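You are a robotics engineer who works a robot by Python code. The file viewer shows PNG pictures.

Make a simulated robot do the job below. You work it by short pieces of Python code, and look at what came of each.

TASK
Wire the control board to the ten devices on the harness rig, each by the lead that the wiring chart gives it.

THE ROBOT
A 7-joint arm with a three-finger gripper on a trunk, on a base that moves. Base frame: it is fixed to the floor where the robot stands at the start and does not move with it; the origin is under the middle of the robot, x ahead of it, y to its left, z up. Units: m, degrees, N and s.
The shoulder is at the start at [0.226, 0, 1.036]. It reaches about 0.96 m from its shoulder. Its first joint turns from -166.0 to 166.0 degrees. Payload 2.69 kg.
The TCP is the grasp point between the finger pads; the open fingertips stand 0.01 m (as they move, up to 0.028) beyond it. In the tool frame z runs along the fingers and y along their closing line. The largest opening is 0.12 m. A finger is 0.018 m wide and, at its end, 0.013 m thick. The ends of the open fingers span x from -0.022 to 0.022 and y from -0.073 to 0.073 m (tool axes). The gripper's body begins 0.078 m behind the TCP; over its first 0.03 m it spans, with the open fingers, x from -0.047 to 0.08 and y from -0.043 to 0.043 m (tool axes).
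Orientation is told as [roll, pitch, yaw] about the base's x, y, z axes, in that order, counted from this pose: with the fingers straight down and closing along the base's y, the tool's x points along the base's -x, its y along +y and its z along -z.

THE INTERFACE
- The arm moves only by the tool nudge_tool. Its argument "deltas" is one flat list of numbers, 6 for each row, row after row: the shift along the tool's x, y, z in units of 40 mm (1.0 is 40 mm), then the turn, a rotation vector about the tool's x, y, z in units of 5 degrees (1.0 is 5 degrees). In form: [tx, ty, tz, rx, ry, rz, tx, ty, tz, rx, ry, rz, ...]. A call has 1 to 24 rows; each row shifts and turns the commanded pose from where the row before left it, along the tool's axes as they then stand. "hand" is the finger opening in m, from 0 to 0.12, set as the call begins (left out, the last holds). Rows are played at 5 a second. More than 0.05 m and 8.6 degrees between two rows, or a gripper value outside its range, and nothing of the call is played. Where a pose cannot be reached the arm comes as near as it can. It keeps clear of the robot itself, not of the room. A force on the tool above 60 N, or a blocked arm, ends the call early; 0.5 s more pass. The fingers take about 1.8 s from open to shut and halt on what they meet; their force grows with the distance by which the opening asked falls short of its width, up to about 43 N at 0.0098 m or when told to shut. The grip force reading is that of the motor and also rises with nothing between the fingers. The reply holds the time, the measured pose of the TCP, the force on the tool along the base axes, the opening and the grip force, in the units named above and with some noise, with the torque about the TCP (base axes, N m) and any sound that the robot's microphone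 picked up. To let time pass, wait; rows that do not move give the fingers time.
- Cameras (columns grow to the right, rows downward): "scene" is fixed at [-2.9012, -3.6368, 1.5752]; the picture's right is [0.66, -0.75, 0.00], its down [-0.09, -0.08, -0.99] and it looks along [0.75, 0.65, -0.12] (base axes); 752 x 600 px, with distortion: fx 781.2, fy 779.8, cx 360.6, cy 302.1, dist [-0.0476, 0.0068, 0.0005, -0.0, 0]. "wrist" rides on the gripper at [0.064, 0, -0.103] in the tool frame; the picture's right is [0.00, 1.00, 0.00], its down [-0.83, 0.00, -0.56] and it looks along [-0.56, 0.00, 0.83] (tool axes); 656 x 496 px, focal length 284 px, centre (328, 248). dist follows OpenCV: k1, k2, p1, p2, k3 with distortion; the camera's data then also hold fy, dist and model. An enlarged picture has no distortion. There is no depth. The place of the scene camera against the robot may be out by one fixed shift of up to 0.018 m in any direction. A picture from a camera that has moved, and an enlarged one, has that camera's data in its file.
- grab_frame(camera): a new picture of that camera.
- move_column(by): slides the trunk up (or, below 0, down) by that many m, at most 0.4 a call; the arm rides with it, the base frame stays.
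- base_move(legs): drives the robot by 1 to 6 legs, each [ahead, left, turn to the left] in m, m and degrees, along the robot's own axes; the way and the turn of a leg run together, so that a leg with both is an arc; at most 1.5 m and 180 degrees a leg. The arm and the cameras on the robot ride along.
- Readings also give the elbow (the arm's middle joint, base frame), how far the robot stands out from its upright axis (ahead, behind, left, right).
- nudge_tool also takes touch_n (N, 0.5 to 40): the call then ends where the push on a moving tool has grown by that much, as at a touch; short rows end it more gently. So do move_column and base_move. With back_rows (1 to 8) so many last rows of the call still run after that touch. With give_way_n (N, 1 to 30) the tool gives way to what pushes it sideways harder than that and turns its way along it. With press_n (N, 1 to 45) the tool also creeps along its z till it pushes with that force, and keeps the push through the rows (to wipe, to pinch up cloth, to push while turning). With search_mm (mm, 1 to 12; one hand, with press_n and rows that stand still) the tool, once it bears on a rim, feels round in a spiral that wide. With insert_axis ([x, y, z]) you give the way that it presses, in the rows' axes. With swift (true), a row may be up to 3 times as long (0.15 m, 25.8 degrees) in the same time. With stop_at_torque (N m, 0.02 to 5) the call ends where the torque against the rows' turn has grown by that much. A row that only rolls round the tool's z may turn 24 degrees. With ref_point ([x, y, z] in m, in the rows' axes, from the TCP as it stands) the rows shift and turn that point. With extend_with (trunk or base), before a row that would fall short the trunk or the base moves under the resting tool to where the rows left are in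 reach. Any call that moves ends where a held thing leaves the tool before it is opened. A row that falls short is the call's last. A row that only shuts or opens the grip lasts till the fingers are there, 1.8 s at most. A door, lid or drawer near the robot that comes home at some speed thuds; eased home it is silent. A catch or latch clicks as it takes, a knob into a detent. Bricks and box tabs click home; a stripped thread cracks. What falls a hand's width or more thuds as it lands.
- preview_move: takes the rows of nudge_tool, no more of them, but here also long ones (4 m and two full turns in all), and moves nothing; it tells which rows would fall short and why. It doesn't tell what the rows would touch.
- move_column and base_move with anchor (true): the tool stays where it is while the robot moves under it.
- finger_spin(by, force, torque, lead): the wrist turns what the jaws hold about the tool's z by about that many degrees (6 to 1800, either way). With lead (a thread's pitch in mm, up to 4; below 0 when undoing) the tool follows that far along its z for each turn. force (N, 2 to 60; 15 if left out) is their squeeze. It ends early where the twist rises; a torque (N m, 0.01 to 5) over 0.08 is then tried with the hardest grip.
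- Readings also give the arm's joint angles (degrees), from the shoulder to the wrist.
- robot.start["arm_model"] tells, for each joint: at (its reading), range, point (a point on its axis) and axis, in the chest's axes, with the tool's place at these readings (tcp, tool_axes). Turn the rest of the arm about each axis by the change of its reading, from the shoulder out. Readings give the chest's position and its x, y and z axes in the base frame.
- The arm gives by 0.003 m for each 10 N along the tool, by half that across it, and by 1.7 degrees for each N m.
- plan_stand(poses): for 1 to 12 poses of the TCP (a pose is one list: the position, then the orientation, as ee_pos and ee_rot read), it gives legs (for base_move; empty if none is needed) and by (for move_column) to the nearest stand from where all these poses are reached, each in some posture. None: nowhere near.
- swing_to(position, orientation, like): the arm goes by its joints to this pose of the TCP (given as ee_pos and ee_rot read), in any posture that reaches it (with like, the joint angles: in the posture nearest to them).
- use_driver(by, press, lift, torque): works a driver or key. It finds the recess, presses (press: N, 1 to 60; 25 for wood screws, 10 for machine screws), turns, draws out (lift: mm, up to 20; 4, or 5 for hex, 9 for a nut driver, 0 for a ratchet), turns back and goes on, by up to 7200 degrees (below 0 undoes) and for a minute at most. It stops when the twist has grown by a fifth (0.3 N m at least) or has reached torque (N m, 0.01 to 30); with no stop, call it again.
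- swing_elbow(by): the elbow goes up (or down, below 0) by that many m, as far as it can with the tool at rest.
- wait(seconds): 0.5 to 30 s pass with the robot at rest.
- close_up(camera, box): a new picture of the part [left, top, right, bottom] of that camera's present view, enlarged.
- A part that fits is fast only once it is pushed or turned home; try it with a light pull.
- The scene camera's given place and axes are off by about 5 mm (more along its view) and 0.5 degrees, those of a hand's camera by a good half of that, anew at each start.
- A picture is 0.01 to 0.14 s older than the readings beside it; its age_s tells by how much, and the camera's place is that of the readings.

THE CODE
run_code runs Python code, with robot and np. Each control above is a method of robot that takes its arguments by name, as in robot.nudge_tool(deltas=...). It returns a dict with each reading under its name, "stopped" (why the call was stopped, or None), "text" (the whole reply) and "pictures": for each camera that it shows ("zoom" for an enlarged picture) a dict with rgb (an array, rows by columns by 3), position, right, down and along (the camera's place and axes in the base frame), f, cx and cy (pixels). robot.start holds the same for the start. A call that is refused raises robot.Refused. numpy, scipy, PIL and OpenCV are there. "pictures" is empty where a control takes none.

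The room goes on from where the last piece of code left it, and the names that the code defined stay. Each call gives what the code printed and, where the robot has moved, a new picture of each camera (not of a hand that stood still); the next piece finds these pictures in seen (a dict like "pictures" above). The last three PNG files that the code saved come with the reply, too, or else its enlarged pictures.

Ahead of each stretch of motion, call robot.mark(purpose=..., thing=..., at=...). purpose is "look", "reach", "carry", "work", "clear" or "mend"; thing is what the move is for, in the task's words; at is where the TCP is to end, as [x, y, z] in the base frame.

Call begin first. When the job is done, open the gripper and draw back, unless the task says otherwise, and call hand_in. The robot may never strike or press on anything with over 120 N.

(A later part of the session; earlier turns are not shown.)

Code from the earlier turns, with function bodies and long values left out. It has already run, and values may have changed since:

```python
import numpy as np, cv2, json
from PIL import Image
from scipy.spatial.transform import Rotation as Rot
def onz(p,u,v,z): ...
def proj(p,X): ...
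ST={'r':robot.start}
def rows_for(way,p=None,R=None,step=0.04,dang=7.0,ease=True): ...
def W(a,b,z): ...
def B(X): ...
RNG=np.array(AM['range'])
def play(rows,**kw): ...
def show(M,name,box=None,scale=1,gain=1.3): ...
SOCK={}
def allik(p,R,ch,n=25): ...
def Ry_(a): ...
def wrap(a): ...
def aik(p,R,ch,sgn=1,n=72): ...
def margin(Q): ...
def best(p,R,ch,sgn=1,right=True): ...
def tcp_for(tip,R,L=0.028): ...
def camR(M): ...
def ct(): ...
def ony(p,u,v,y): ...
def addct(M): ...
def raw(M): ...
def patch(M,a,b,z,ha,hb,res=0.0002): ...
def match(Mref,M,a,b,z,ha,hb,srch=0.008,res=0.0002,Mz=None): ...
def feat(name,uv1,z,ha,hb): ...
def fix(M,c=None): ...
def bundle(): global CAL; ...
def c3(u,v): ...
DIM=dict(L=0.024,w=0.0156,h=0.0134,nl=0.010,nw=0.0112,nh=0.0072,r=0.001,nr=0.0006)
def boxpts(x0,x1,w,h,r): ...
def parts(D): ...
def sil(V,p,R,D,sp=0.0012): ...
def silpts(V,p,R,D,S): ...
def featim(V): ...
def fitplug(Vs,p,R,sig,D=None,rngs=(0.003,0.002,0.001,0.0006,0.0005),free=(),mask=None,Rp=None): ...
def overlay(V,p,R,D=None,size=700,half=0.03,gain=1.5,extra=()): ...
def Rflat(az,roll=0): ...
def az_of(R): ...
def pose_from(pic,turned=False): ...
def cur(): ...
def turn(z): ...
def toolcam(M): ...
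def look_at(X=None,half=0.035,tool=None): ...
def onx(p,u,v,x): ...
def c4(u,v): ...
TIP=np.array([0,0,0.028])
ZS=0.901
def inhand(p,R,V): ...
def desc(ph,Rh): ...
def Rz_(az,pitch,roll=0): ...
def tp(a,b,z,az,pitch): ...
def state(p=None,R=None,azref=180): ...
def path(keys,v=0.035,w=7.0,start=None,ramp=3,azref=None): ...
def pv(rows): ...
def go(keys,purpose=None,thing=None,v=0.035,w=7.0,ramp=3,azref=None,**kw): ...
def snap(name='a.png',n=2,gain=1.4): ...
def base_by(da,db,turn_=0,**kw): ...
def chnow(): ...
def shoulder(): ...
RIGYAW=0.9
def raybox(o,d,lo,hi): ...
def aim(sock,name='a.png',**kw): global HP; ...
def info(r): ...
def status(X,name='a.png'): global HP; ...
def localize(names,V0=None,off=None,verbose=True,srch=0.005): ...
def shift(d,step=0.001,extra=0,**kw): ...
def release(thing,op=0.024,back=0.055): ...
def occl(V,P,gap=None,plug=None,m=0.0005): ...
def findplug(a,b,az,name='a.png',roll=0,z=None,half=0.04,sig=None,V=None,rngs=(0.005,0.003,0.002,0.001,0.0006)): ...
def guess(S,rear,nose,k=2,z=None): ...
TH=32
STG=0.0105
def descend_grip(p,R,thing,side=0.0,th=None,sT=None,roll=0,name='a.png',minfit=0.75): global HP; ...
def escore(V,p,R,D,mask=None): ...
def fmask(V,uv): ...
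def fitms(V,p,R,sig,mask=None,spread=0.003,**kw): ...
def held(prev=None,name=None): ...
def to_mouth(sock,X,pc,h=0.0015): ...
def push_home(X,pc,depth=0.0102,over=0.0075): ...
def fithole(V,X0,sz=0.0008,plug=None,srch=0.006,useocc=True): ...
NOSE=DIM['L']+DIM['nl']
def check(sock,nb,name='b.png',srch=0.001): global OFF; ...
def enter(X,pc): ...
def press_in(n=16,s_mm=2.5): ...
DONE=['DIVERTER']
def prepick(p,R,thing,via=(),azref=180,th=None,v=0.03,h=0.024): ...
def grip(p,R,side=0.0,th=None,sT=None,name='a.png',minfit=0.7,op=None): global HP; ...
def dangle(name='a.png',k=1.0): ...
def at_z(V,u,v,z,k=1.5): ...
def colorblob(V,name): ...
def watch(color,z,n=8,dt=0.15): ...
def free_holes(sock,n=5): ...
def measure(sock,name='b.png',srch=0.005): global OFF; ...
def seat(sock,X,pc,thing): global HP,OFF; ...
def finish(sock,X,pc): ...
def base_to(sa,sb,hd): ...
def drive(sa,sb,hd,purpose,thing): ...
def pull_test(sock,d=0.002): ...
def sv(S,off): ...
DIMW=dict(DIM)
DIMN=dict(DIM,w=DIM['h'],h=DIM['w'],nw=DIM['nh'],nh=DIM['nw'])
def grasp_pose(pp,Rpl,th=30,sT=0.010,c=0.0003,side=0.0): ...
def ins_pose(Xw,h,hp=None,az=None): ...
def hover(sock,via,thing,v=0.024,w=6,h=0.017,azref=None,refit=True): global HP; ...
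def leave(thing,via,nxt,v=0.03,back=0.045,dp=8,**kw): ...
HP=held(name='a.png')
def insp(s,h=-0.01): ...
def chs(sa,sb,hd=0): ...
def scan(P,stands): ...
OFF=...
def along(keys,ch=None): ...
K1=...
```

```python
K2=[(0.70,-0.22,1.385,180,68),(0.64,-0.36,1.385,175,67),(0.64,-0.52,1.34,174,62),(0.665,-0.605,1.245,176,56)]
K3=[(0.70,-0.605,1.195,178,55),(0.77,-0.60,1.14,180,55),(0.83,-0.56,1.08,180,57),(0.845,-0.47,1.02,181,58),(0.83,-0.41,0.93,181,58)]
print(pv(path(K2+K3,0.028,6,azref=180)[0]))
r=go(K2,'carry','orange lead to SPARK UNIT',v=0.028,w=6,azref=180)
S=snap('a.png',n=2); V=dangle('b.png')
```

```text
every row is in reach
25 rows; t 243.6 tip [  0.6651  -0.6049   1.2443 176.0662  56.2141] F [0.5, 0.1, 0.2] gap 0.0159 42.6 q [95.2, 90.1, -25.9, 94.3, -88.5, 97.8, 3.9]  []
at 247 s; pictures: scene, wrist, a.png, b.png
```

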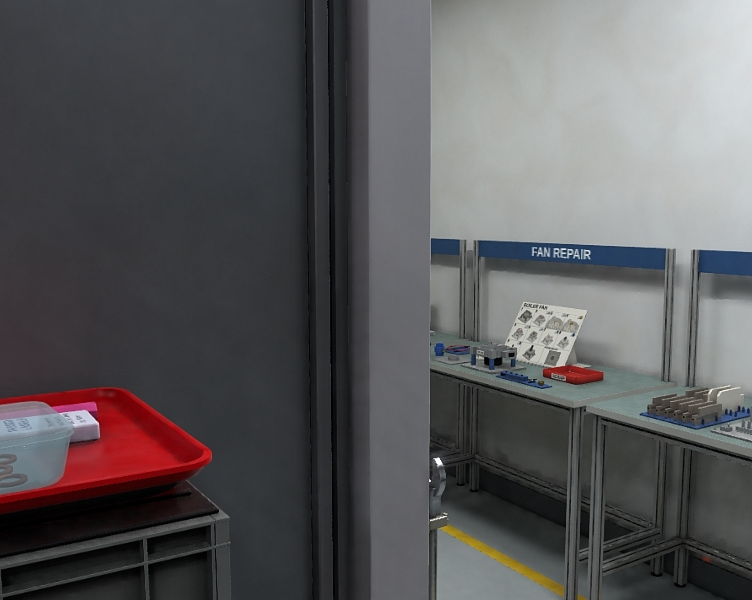

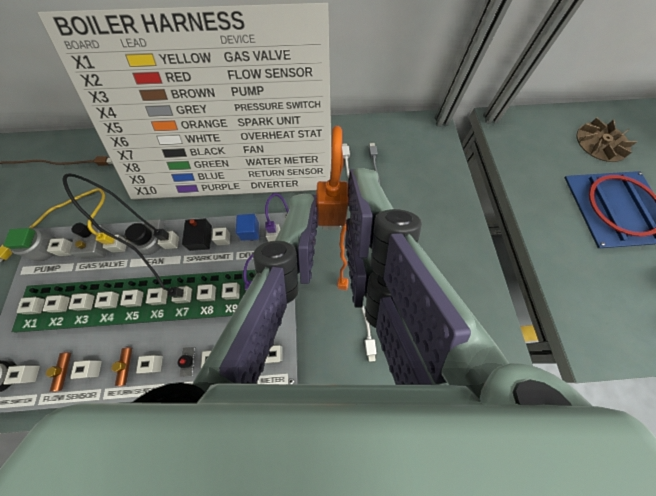

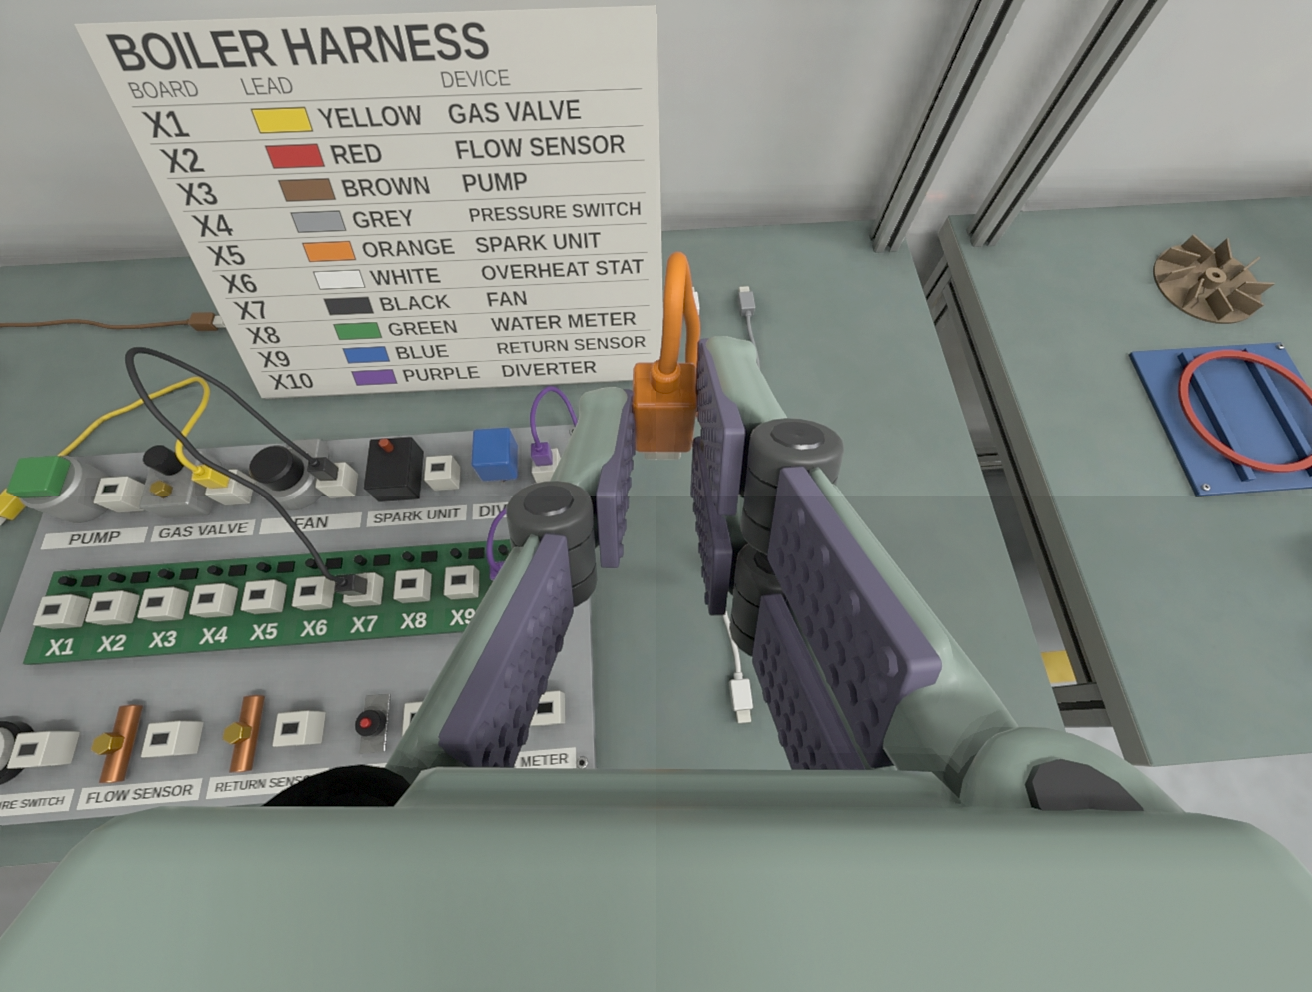

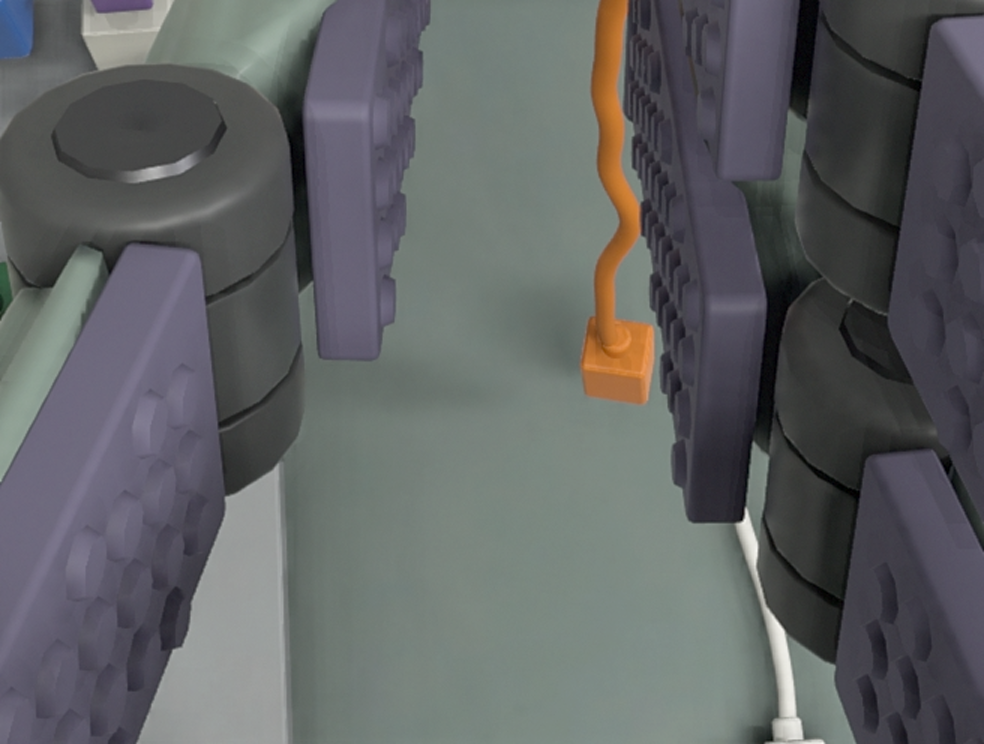

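```python
def orange_at(V):
    a=V['rgb'].astype(int); m=(a[...,0]>1.45*a[...,1])&(a[...,0]>2.2*a[...,2])&(a[...,0]>70)
    ys,xs=np.nonzero(m)
    if len(ys)==0: return None
    k=ys>ys.max()-25
    return B(onz(V,xs[k].mean(),ys[k].mean(),0.90)).round(3)
for i in range(8):
    pc,Rc=cur(); V=look_at(pc+Rc@TIP+W(0.05,0,-0.33),0.09); print(orange_at(V))
show(V,'b.png',scale=1.5,gain=1.4)
print('white cable',[B(onz(S,u,v,0.863)).round(3) for u,v in((727,615),(738,660),(740,700))],'plate edge',B(onz(S,594,650,0.875)).round(3))
print('black top ray', [B(onz(S,135,352,z)).round(3) for z in (1.0,1.04,1.08)])
```

```text
[ 0.716 -0.625  0.9  ]
[ 0.716 -0.625  0.9  ]
[ 0.716 -0.625  0.9  ]
[ 0.716 -0.625  0.9  ]
[ 0.716 -0.625  0.9  ]
[ 0.716 -0.625  0.9  ]
[ 0.716 -0.625  0.9  ]
[ 0.716 -0.625  0.9  ]
white cable [array([ 0.685, -0.671,  0.863]), array([ 0.645, -0.676,  0.863]), array([ 0.613, -0.673,  0.863])] plate edge [ 0.66  -0.552  0.875]
black top ray [array([ 0.895, -0.209,  1.   ]), array([ 0.863, -0.251,  1.04 ]), array([ 0.83 , -0.293,  1.08 ])]
at 248 s; pictures: b.png
```

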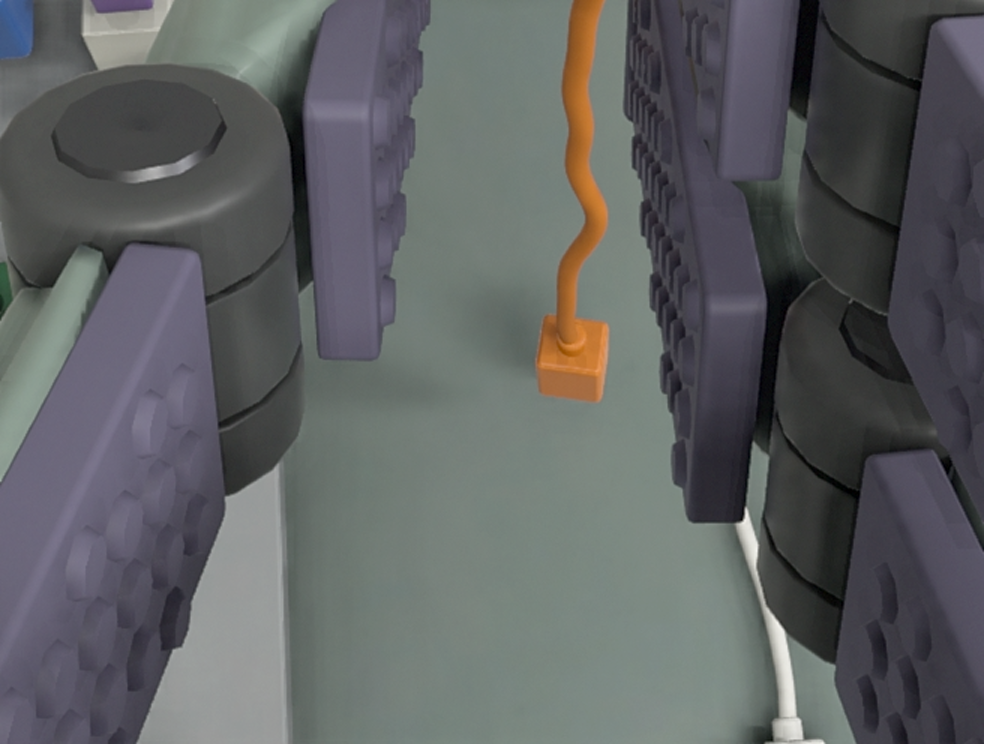

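```python
K3=[(0.695,-0.597,1.20,178,55),(0.77,-0.595,1.14,180,55),(0.83,-0.56,1.08,180,57),(0.845,-0.47,1.015,181,58)]
r=hover('SPARK UNIT',K3,'orange lead to SPARK UNIT',v=0.022)
S=snap('a.png',n=2)
X,pc=measure('SPARK UNIT')
```

```text
in hand {'pos': [10.9, -0.3, 29.2], 'theta': np.float64(29.8), 'yaw': np.float64(0.4), 'roll': np.float64(0.2)} 0.93 0.92
23 rows; t 253.3 tip [  0.8215  -0.412    0.9437 180.3947  59.6992] F [0.7, -0.1, -1.3] gap 0.0159 43.0 q [89.0, 52.8, -60.6, 132.2, -127.8, 78.1, 19.1]  []
in hand {'pos': [10.9, -0.3, 29.0], 'theta': np.float64(30.3), 'yaw': np.float64(0.4), 'roll': np.float64(0.3)} 0.93 | hole [ 0.8287 -0.4156  0.8989] vs map [ 0.1 -5.7 -2.1] fit 0.74 | nose-hole mm [-0.8  3.9 20.4] axis [-0.    -0.003 -1.   ]
at 253 s; pictures: scene, wrist, a.png, b.png
```

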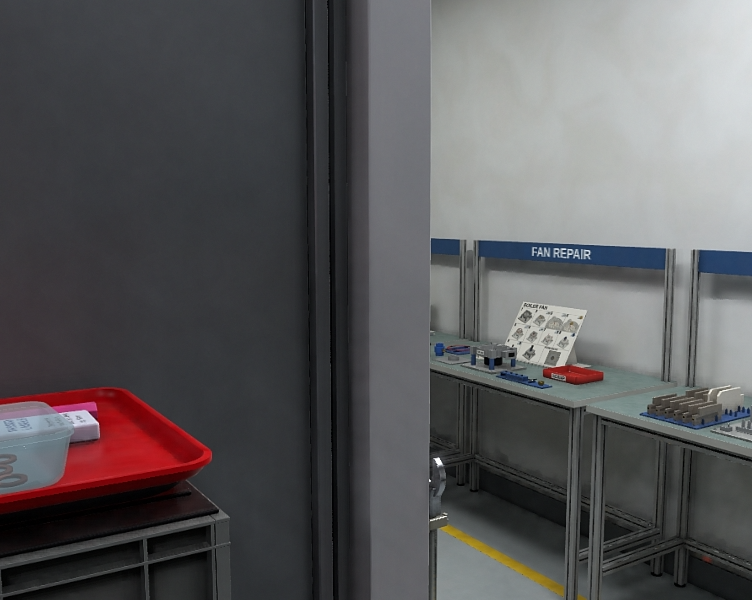

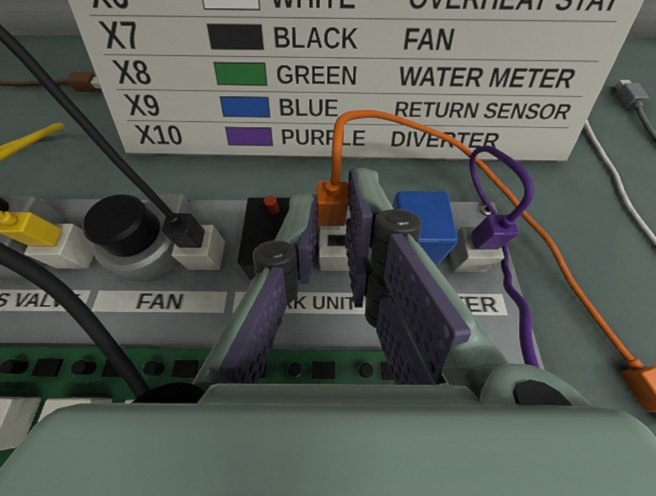

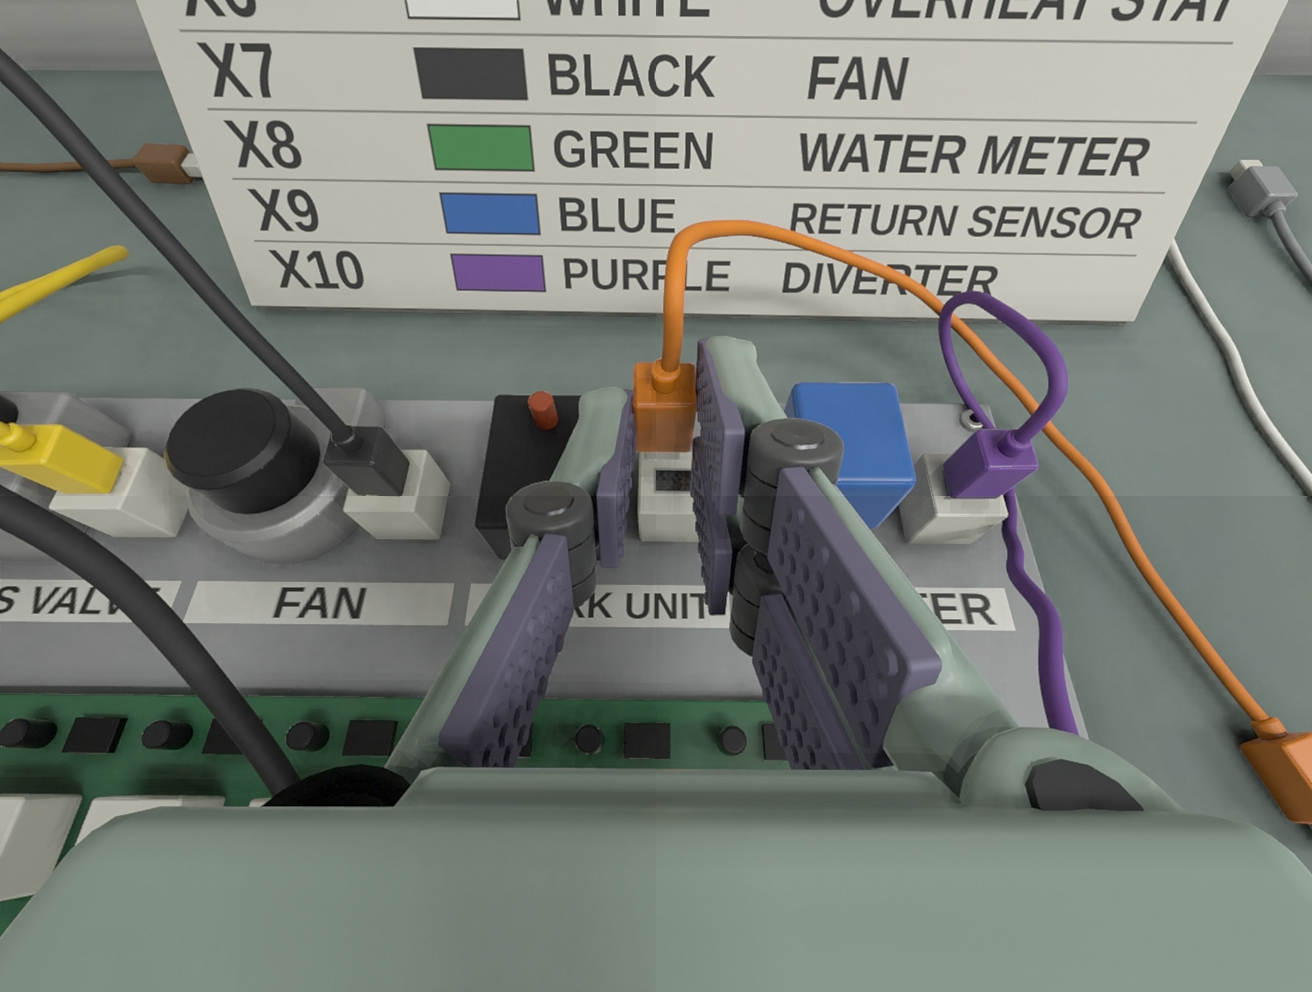

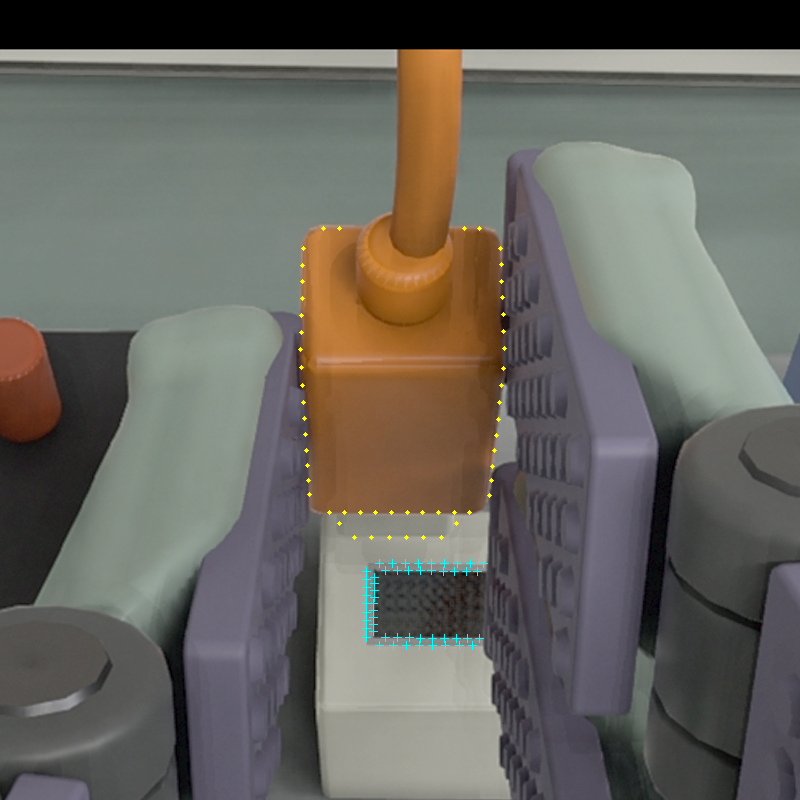

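```python
RSEAT=Rflat(180+RIGYAW)@Ry_(np.pi/2)
def visible(V,X):
    u=proj(V,X); return 30<u[0]<626 and 20<u[1]<365 and not(255<u[0]<415 and u[1]>165) and not (205<u[0]<480 and u[1]>275)
def rigloc(skip=None,srch=0.005,verbose=True,name=None,off=None,n=6,near=None):
    """offset of the rig from free holes and seated plugs"""
    off=OFF if off is None else off
    V0=raw(fix(turn(robot.grab_frame(camera='wrist')['pictures']['wrist']))); c=near if near is not None else (SOCK[skip] if skip else state()[:3])
    cand=sorted([(np.linalg.norm(SOCK[s]-c),s) for s in SOCK if s!=skip and visible(V0,W(*(SOCK[s]+off))+[0,0,0.01*(s in DONE)])])[:n]
    rays=[]; ims=[]
    for _,s in cand:
        X0=W(*(SOCK[s]+off))
        try:
            if s in DONE:
                V=look_at(X0+[0,0,0.012],0.028); p,R,D,inf=fitms(V,X0+[0,0,DIMW['L']],RSEAT,[.004,.004,.004,.01,.01,.01],spread=srch,D=dict(DIMW,nl=0.0001),mask=fmask)
                if inf['inl']<0.7 or inf['score']<0.55: continue
                X=p-[0,0,DIMW['L']]; d=p-[0,0,DIMW['L']/2]-V['position']; q=inf['score']; wgt=0.5
                if name: ims.append(overlay(V,p,R,size=300))
            else:
                V=look_at(X0,0.02); X,q,_=fithole(V,X0,sz=0.0001,srch=srch); d=X-V['position']; wgt=1
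                if q<0.45: continue
        except Exception as e: continue
        d=d/np.linalg.norm(d); rays.append((s,(np.eye(3)-np.outer(d,d))*wgt,X-W(*SOCK[s]),q))
    if ims: Image.fromarray(np.hstack(ims)).save(name)
    while len(rays)>=2:
        A=sum(r[1] for r in rays); o=np.linalg.solve(A,sum(r[1]@r[2] for r in rays)); e=[np.linalg.norm(r[1]@(r[2]-o))/(0.5 if r[0] in DONE else 1) for r in rays]
        if max(e)>0.001 and len(rays)>2: rays.pop(int(np.argmax(e))); continue
        sd=np.sqrt(np.diag(np.linalg.inv(A)))*0.1
        if verbose: print('offset mm',(1000*B(o)).round(1),'sd/0.1mm',sd.round(2),[(r[0],round(float(r[3]),2),round(float(1000*x),2)) for r,x in zip(rays,e)])
        return B(o) if sd[2]<0.6 and max(e)<0.0012 else None
    print('too few',[r[0] for r in rays]); return None
o=rigloc('SPARK UNIT',name='a.png',off=np.array([0,-0.005,-0.001]))
```

```text
offset mm [-0.2 -6.8 -2.3] sd/0.1mm [0.13 0.12 0.19] [('FAN', 1.0, 0.28), ('DIVERTER', 1.0, 0.28)]
at 253 s; pictures: a.png
```

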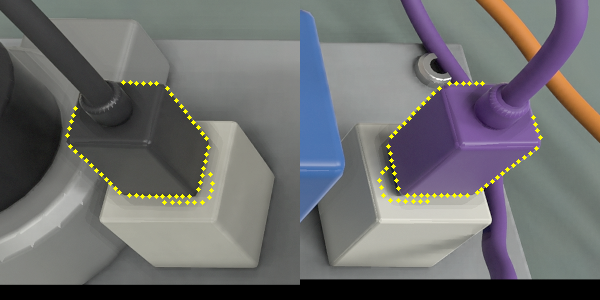

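```python
def measure(sock,name='b.png',srch=0.005):
    global OFF
    o=rigloc(sock,srch=srch)
    if o is not None: OFF=o
    X,pc=aim(sock,name,sz=0.0002 if o is not None else 0.002,srch=0.0018 if o is not None else srch)
    return X,pc
def seat(sock,X,pc,thing):
    global HP,OFF
    robot.mark(purpose='work',thing=thing,at=ins_pose(X,-0.01)[0].round(4).tolist())
    dX=B(X)-SOCK[sock]-OFF; dX[2]=0
    g1,Rg=ins_pose(X,0.008); g2,_=ins_pose(X,0.005); rows=rows_for([(g1,Rg,0.004),(g2,Rg,0.0015)],*pc,dang=1.5)
    t=pv(np.vstack([rows,rows_for([(ins_pose(X,-0.014)[0],Rg,0.005)],g2,Rg)]))
    if not t.startswith('every'): print('NOT RUN',t); return None
    r=play(rows,touch_n=5)
    if r['stopped']: print('touch on the way',info(r)); return None
    o=rigloc(sock,srch=0.003)
    if o is not None: OFF=o
    else: OFF=OFF.copy(); OFF[2]=(cur()[0]+Rg@(HP[0]+HP[1][:,0]*NOSE))[2]-0.005-ZS
    X,pc=aim(sock,'b.png',sz=0.0002,srch=0.0018 if o is not None else 0.003)
    ST['X'],ST['pc']=X,pc
    e=pc[0]+pc[1]@(HP[0]+HP[1][:,0]*NOSE)-X
    if np.linalg.norm(e[:2])>0.004 or (o is not None and np.linalg.norm((B(X)-SOCK[sock]-OFF-dX)[:2])>0.001): print('CHECK'); return None
    return finish(sock,X,pc)
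OFF=o
X,pc=measure('SPARK UNIT')
print(seat('SPARK UNIT',X,pc,'orange lead into SPARK UNIT'))
```

```text
offset mm [ 0.  -6.9 -2.5] sd/0.1mm [0.11 0.1  0.14] [('FAN', 1.0, 0.29), ('DIVERTER', 0.99, 0.38), ('GAS VALVE', 0.94, 0.25)]
in hand {'pos': [10.9, -0.3, 29.0], 'theta': np.float64(30.3), 'yaw': np.float64(0.4), 'roll': np.float64(0.3)} 0.94 | hole [ 0.8289 -0.4156  0.8985] vs map [ 0.3 -5.7 -2.5] fit 0.74 | nose-hole mm [-1.   3.9 20.8] axis [-0.    -0.003 -1.   ]
offset mm [-0.1 -5.8 -1.6] sd/0.1mm [0.13 0.12 0.18] [('FAN', 1.0, 0.04), ('DIVERTER', 1.0, 0.04)]
in hand {'pos': [10.9, -0.3, 29.3], 'theta': np.float64(29.8), 'yaw': np.float64(0.3), 'roll': np.float64(0.6)} 0.91 | hole [ 0.8289 -0.4148  0.8993] vs map [ 0.3 -4.9 -1.7] fit 0.61 | nose-hole mm [-0.2 -1.4  6.6] axis [-0.002 -0.004 -1.   ]
mouth F [-0.8, -0.6, -0.6] 
({'time_s': 260.4, 'wrist_force': [-1.3, 2.7, 1.3], 'mean force': [-0.66, 0.35, 7.78], 'moment': [0.06, 0.01, 0.01], 'finger_gap': 0.0159, 'grip_force': 42.9, 'stopped': 'stopped in row 3: it sank and bears again, or is held from two sides; the commanded pose is now the measured one'}, ['the tool went since the first touch: [-0.002, 0.0004, -0.0086]', 'heard: snap', 'stopped in row 3: it sank and bears again, or is held from two sides; the commanded pose is now the measured one']) moved [ -2.6  -1.3 -12.4]
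pull: force [-2.82, 1.5, -5.33] gap 0.0159 []
SEATED SPARK UNIT
True
at 261 s; pictures: scene, wrist, b.png, c.png
```

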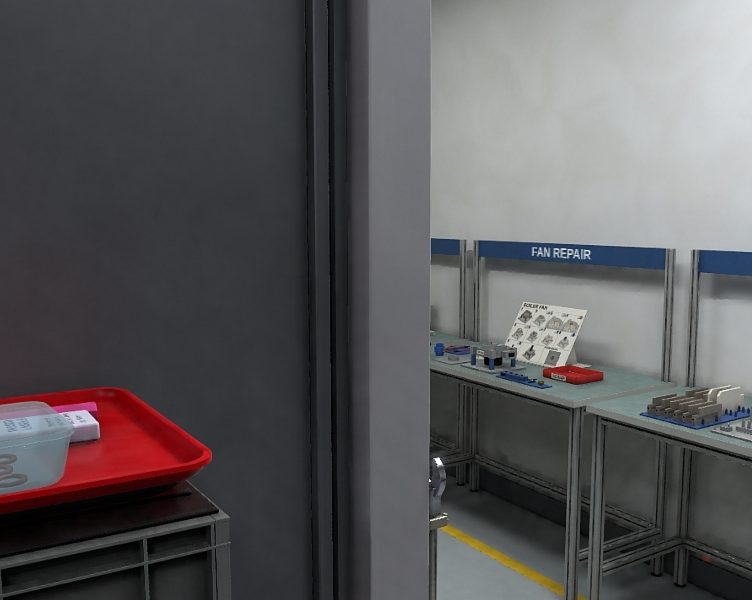

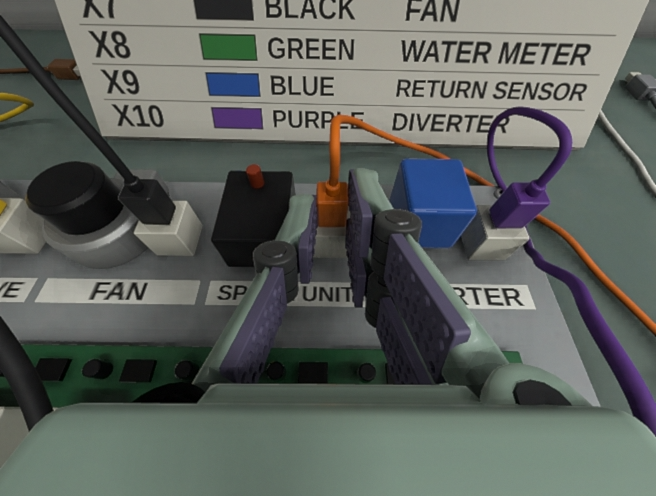

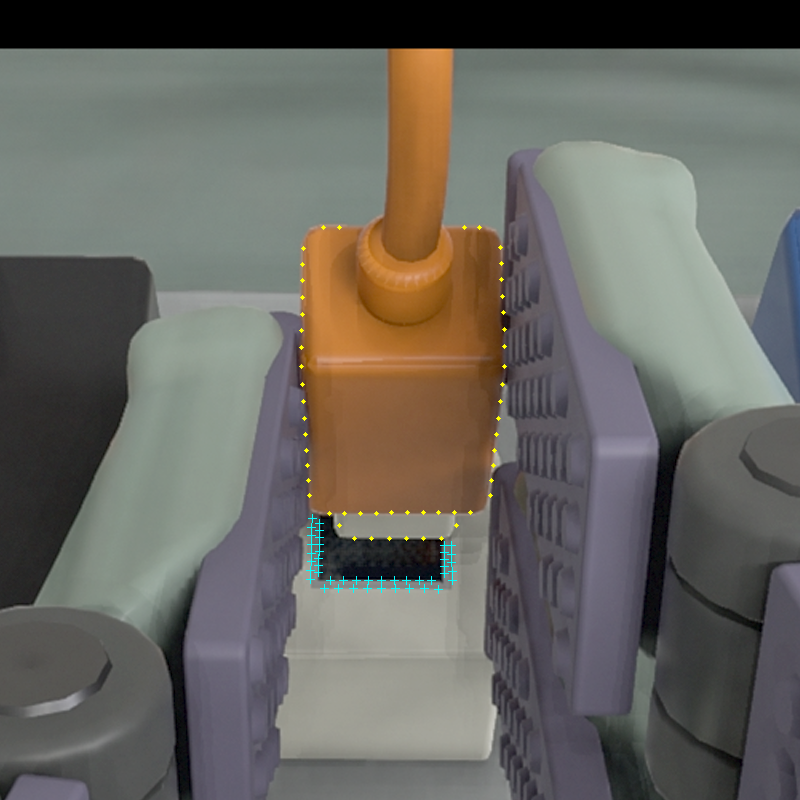

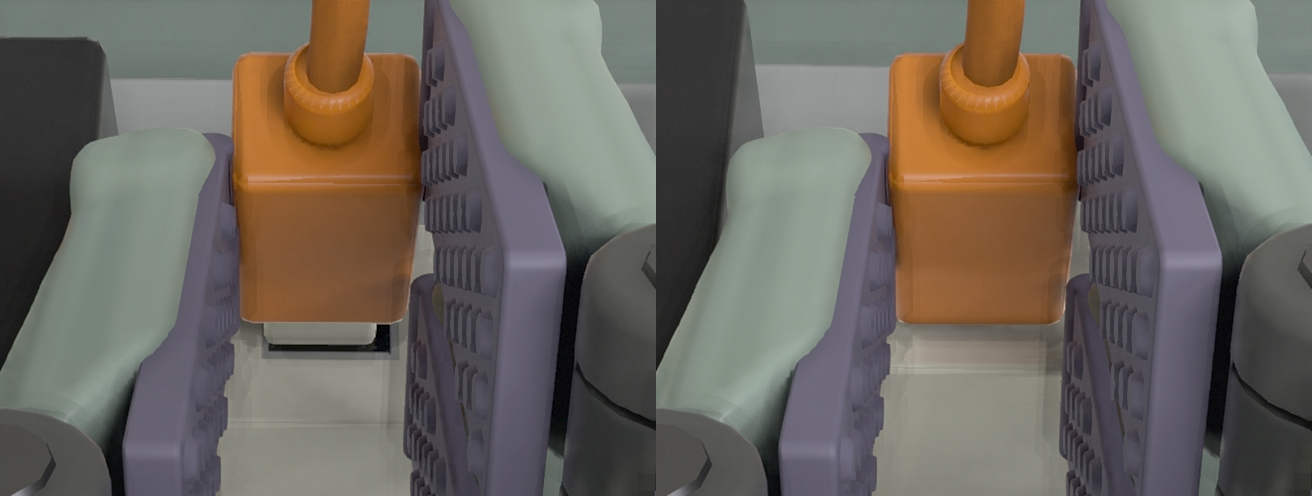

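```python
print(guess(S,(1272,735),(1330,810),k=1))
r=leave('orange lead',[(0.775,-0.46,1.03,180,30),(0.745,-0.60,1.0,175,-10)],'orange lead, second plug')
if r is not None: S=snap('a.png',n=2)
```

```text
(np.float64(0.7557185087697431), np.float64(-0.6110792919388193), np.float64(-159.08851842864468))
14 rows; t 266.2 tip [  0.7433  -0.5986   1.0038 175.2814  -9.2988] F [0.6, -0.2, -0.3] gap 0.0241 0.0 q [71.0, 109.2, -83.4, 59.3, -77.1, 114.4, -4.1]  []
at 266 s; pictures: scene, wrist, a.png
```

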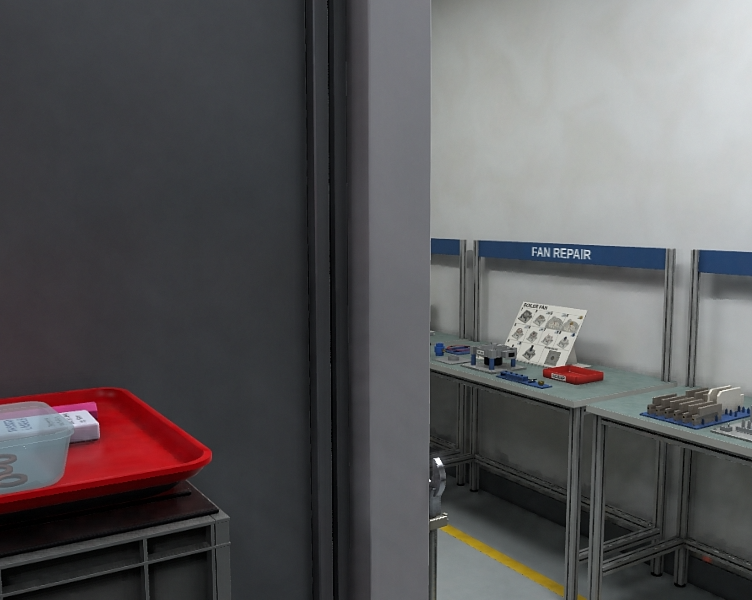

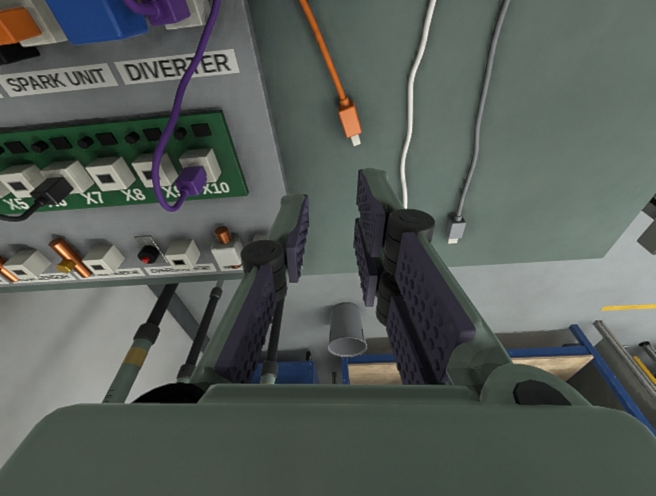

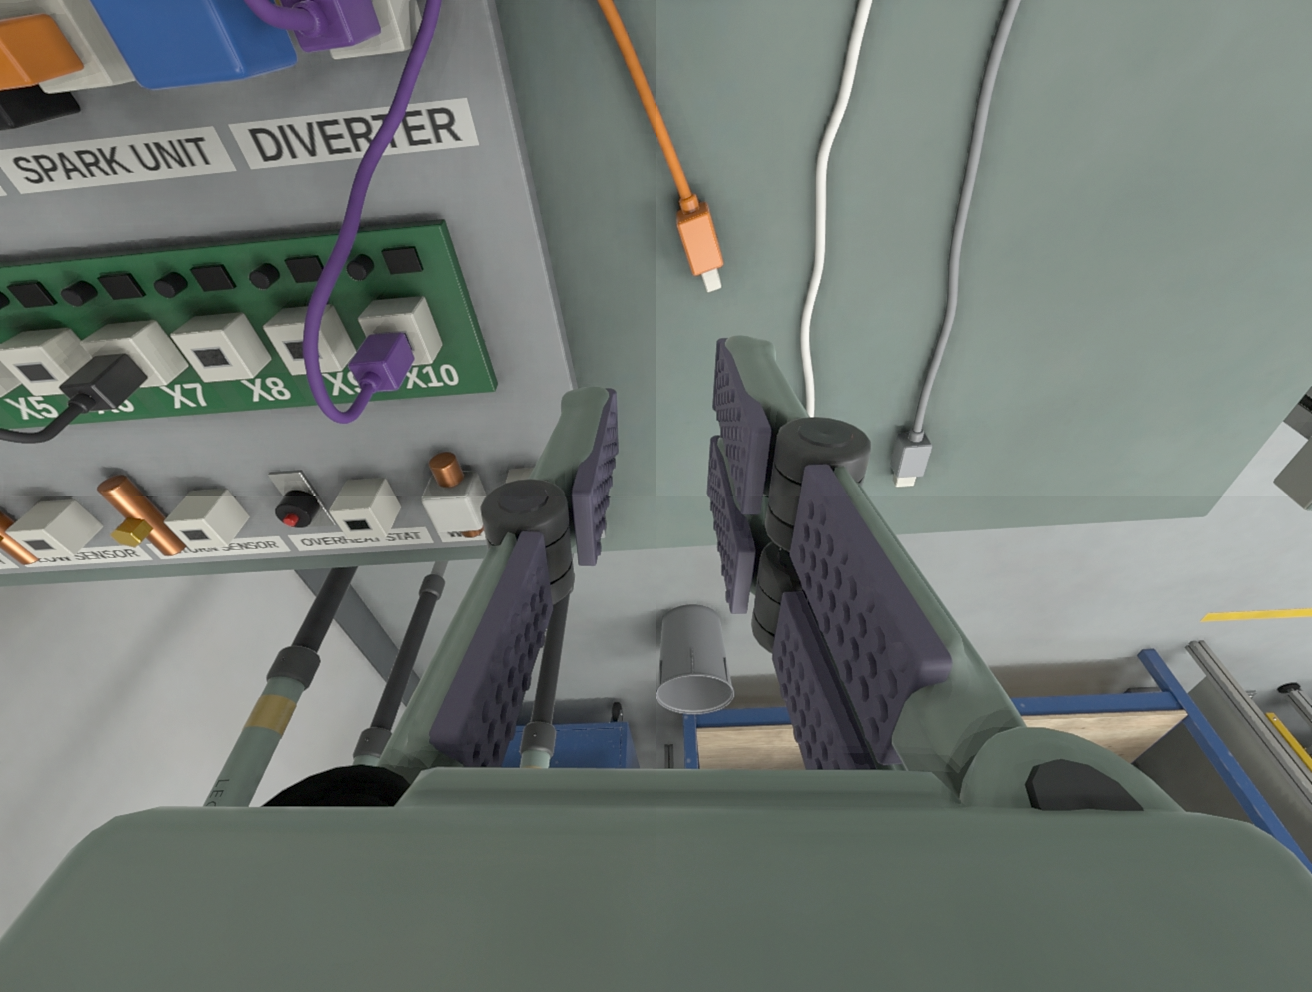

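```python
a,b,az=guess(S,(692,212),(712,285),k=1); print(a,b,az)
V=look_at(W(a,b,0.868)+Rflat(az)[:,0]*0.015,0.035); ims=[]
for roll in (0,45,90):
    R0_=Rflat(az,roll); p,R,D,inf=fitms(V,W(a,b,0.868),R0_,[.005,.005,.005,.3,.05,.2],spread=0.004); print(roll,B(p).round(4),az_of(R).round(1),R[2].round(2),np.degrees(np.arctan2(R[2,1],R[2,2])).round(1),round(inf['inl'],2),round(inf['score'],2)); ims.append(overlay(V,p,R,size=500))
Image.fromarray(np.hstack(ims)).save('a.png')
```

```text
0.753300467433211 -0.6117846582761461 -165.64175761829785
0 [ 0.7572 -0.6123  0.8778] -162.7 [0.01 0.09 1.  ] 5.0 0.9 0.61
45 [ 0.7523 -0.61    0.8666] -163.7 [0.02 0.92 0.38] 67.4 0.76 0.62
90 [ 0.7545 -0.6114  0.8708] -164.3 [-0.02  1.   -0.03] 91.9 0.97 1.0
at 266 s; pictures: a.png
```

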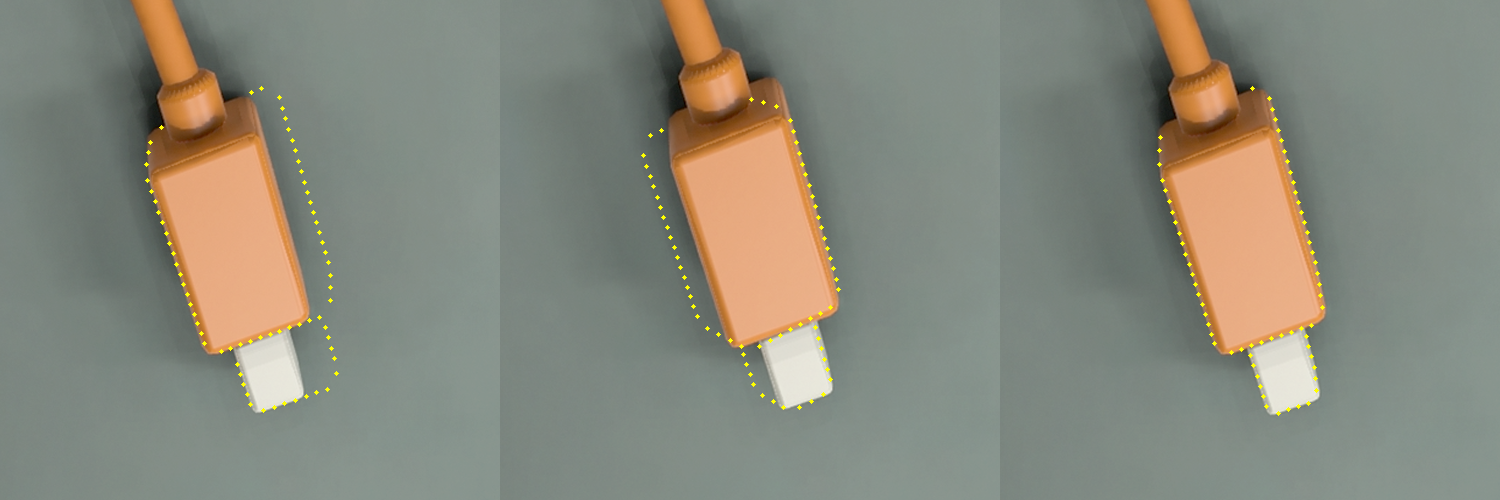

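```python
DIM.update(DIMN)
p,R,D,inf=fitms(V,p,Rflat(az_of(R)),[.003,.003,.003,.02,.02,.1],spread=0.001); print(B(p),az_of(R),inf['inl'],inf['score'])
def hp_for(p,R,th,sT):
    g,Rg=grasp_pose(p,R,th=th,sT=sT,c=-0.0008); return (Rg.T@(p-g),Rg.T@R),(g,Rg)
for th,sT in((32,0.009),(35,0.009),(38,0.0095)):
    hp,gp=hp_for(p,R,th,sT); print(th,desc(*hp))
    PP={'pick':gp,'X5L':ins_pose(W(*(SOCK['X5']+OFF)),-0.01,hp,90),'X5R':ins_pose(W(*(SOCK['X5']+OFF)),-0.01,hp,270)}
    g,Rg=PP['X5L']; print('  corner',[(1000*(B(g+Rg@np.array([x,0,0.028]))-SOCK['X5']-OFF)).round(1)[1:].tolist() for x in(0,-0.009,-0.022)])
    ch=chnow(); print('  now',[(k,round(float(best(*v,ch)[0])),best(*v,ch)[1].round().tolist() if best(*v,ch)[1] is not None else None) for k,v in PP.items()])
    scan({k:v for k,v in PP.items() if k!='pick'},[(0.25,0.0,0),(0.3,0.07,0),(0.37,0.1,0),(0.2,0.1,0)])
```

```text
[ 0.75503274 -0.61133249  0.87202733] -164.2642101202914 0.9701492537313433 1.0
32 {'pos': [9.0, 0.0, 25.4], 'theta': np.float64(32.8), 'yaw': np.float64(0.0), 'roll': np.float64(-1.6)}
  corner [[2.7, 14.4], [7.6, 6.8], [14.6, -4.1]]
  now [('pick', 4, [55.0, 107.0, -116.0, 50.0, -75.0, 111.0, -29.0]), ('X5L', -7, [35.0, 116.0, -104.0, 117.0, -87.0, 122.0, 163.0]), ('X5R', 31, [85.0, 81.0, -80.0, 102.0, -42.0, 84.0, -73.0])]
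(0.25, 0.0, 0) [('X5L', 0, [60, 109, -101, 110, -116, 115, 132]), ('X5R', 9, [67, 104, -118, 47, -9, 106, -114])]
(0.3, 0.07, 0) [('X5L', 3, [74, 108, -98, 118, -122, 112, 126]), ('X5R', -2, [66, 104, -134, 34, -1, 117, -125])]
(0.37, 0.1, 0) [('X5L', 4, [87, 109, -96, 128, -123, 110, 126]), ('X5R', -2, [73, 109, -140, 43, 0, 117, -132])]
(0.2, 0.1, 0) [('X5L', 10, [17, 45, -2, 95, 125, 105, 40]), ('X5R', -99, None)]
35 {'pos': [9.4, 0.0, 25.7], 'theta': np.float64(35.8), 'yaw': np.float64(0.0), 'roll': np.float64(-1.6)}
  corner [[3.7, 14.4], [8.9, 7.1], [16.5, -3.4]]
  now [('pick', 4, [50.0, 109.0, -127.0, 46.0, -68.0, 110.0, -32.0]), ('X5L', -5, [36.0, 118.0, -103.0, 117.0, -86.0, 119.0, 162.0]), ('X5R', 30, [85.0, 82.0, -79.0, 103.0, -44.0, 85.0, -70.0])]
(0.25, 0.0, 0) [('X5L', 2, [61, 110, -100, 110, -113, 113, 131]), ('X5R', 10, [69, 103, -112, 50, -16, 105, -111])]
(0.3, 0.07, 0) [('X5L', 4, [75, 109, -97, 117, -119, 110, 126]), ('X5R', 1, [66, 107, -137, 38, 0, 114, -126])]
(0.37, 0.1, 0) [('X5L', 4, [89, 105, -92, 128, -123, 111, 122]), ('X5R', 1, [73, 111, -142, 46, 1, 114, -134])]
(0.2, 0.1, 0) [('X5L', 9, [64, 104, -99, 95, -125, 106, 115]), ('X5R', -99, None)]
38 {'pos': [10.2, -0.0, 25.7], 'theta': np.float64(38.8), 'yaw': np.float64(0.0), 'roll': np.float64(-1.6)}
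  corner [[4.6, 13.9], [10.2, 6.9], [18.4, -3.2]]
  now [('pick', 4, [47.0, 109.0, -133.0, 42.0, -65.0, 111.0, -34.0]), ('X5L', -5, [39.0, 115.0, -99.0, 118.0, -87.0, 120.0, 161.0]), ('X5R', 29, [84.0, 82.0, -77.0, 104.0, -47.0, 86.0, -68.0])]
(0.25, 0.0, 0) [('X5L', 2, [62, 111, -99, 110, -110, 110, 131]), ('X5R', 11, [71, 101, -105, 52, -24, 104, -108])]
(0.3, 0.07, 0) [('X5L', 4, [76, 109, -96, 116, -116, 108, 125]), ('X5R', 4, [67, 108, -134, 41, -4, 111, -126])]
(0.37, 0.1, 0) [('X5L', 6, [90, 106, -91, 127, -120, 109, 121]), ('X5R', 3, [79, 108, -125, 49, -13, 112, -127])]
(0.2, 0.1, 0) [('X5L', 8, [64, 105, -98, 94, -121, 104, 114]), ('X5R', -99, None)]
at 266 s; pictures: none, as the robot has not moved
```

```python
def grip(p,R,side=0.0,th=None,sT=None,name='a.png',minfit=0.7,op=None):
    global HP
    th=th or TH; sT=sT or STG
    V=look_at(p+R[:,0]*0.012,0.03)
    p,R,D,inf=fitms(V,p,R,[.005,.005,.003,.02,.02,.1],mask=fmask,spread=0.006)
    V=look_at(p+R[:,0]*0.012,0.025)
    p,R,D,inf=fitms(V,p,R,[.003,.003,.003,.02,.02,.1],mask=fmask,spread=0.001)
    im1=overlay(V,p,R,size=600)
    g,Rg=grasp_pose(p,R,th=th,sT=sT,c=-0.0008,side=side); pc,Rc=V['pose']
    print('to go',(1000*B(g-pc)).round(1),'turn',np.degrees(Rot.from_matrix(Rc.T@Rg).magnitude()).round(1),'fit',round(inf['inl'],2),round(inf['score'],2),'plug',B(p).round(4),'up',R[2].round(2))
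    if inf['inl']<minfit or inf['score']<0.5 or np.linalg.norm((g-pc)[:2])>0.015:
        Image.fromarray(im1).save(name); print('NOT GRIPPED'); return False
    rows=np.vstack([rows_for([(g+[0,0,0.013],Rg,0.005),(g+[0,0,0.004],Rg,0.0045),(g,Rg,0.002)],pc,Rc,dang=2),np.zeros((2,6))])
    r=play(rows,touch_n=7); F=r.get('mean force') or r['wrist_force']; print((r['stopped'] or '')[:20],'F',F)
    pc2,Rc2=cur(); pg=pc2+Rc2@(Rg.T@(p-g))
    V=look_at(tool=[0.004,0,0.028],half=0.026); p2,R2,D,inf=fitms(V,pg,R,[.003,.003,.003,.02,.02,.1],mask=fmask,spread=0.003)
    left=1000*B(grasp_pose(p2,R2,th=th,sT=sT,c=0)[0]-V['pose'][0]); print('left',left.round(1),round(inf['inl'],2),round(inf['score'],2))
    ST['p2']=(p2,R2,V)
    if left[2]<-1.2 and F[2]<1.0 and left[2]>-4:
        r=play(np.vstack([rows_for([(pc2+[0,0,left[2]/1000],Rc2,0.002)],pc2,Rc2),np.zeros((2,6))])); print('lower',r.get('mean force'))
    elif (left[2]<-2.0 and F[2]<1.0) or left[2]<-3.5 or np.abs(left[:2]).max()>3.5:
        Image.fromarray(np.hstack([im1,overlay(V,p2,R2,size=600)])).save(name); print('NOT GRIPPED'); return False
    r=play(np.zeros((1,6)),hand=0.004); print(info(r))
    ph,Rh=inhand(p2,R2,V); ph[1]=-0.0003; t_=np.arctan2(Rh[2,0],-Rh[0,0]); Rh=np.c_[[-np.cos(t_),0,np.sin(t_)],[0,1,0],[-np.sin(t_),0,-np.cos(t_)]]; HP=(ph,Rh)
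    V=look_at(tool=[0.004,0,0.028],half=0.026); pc,Rc=V['pose']
    p,R,D,inf=fitms(V,pc+Rc@ph,Rc@Rh,[.002,.0005,.002,.03,.03,.03],spread=0.003); HP=inhand(p,R,V); print('in hand',desc(*HP),round(inf['inl'],2),round(inf['score'],2))
    Image.fromarray(np.hstack([im1,overlay(V,p,R,size=600)])).save(name)
    return -0.0011<r['finger_gap']-DIM['w']<0.0014
r=prepick(p,R,'orange lead, second plug',th=38,azref=190)
if r is not None:
    ok=grip(p,R,th=38,sT=0.0095); print(ok)
```

```text
8 rows; t 268.3 tip [  0.7457  -0.6164   0.9011 195.7427 -37.9705] F [-0.4, 1.4, -0.4] gap 0.0241 0.1 q [48.0, 107.0, -123.5, 39.4, -74.2, 115.9, -35.2]  []
to go [  3.4   4.2 -25.4] turn 0.1 fit 0.98 0.95 plug [ 0.7583 -0.6096  0.8711] up [-0.01  0.    1.  ]
 F [-0.14, 0.11, 0.15]
left [-2.8 -1.9 -1.2] 1.0 0.89
lower [0.36, -0.2, 0.03]
({'time_s': 271.9, 'wrist_force': [0.3, -0.8, 1.8], 'mean force': [0.56, -0.19, 0.73], 'moment': [0.01, 0.03, 0.03], 'finger_gap': 0.0041, 'grip_force': 0.1}, [])
in hand {'pos': [6.4, 1.6, 28.4], 'theta': np.float64(39.3), 'yaw': np.float64(-2.0), 'roll': np.float64(-2.3)} 0.93 0.4
False
at 272 s; pictures: scene, wrist, a.png
```

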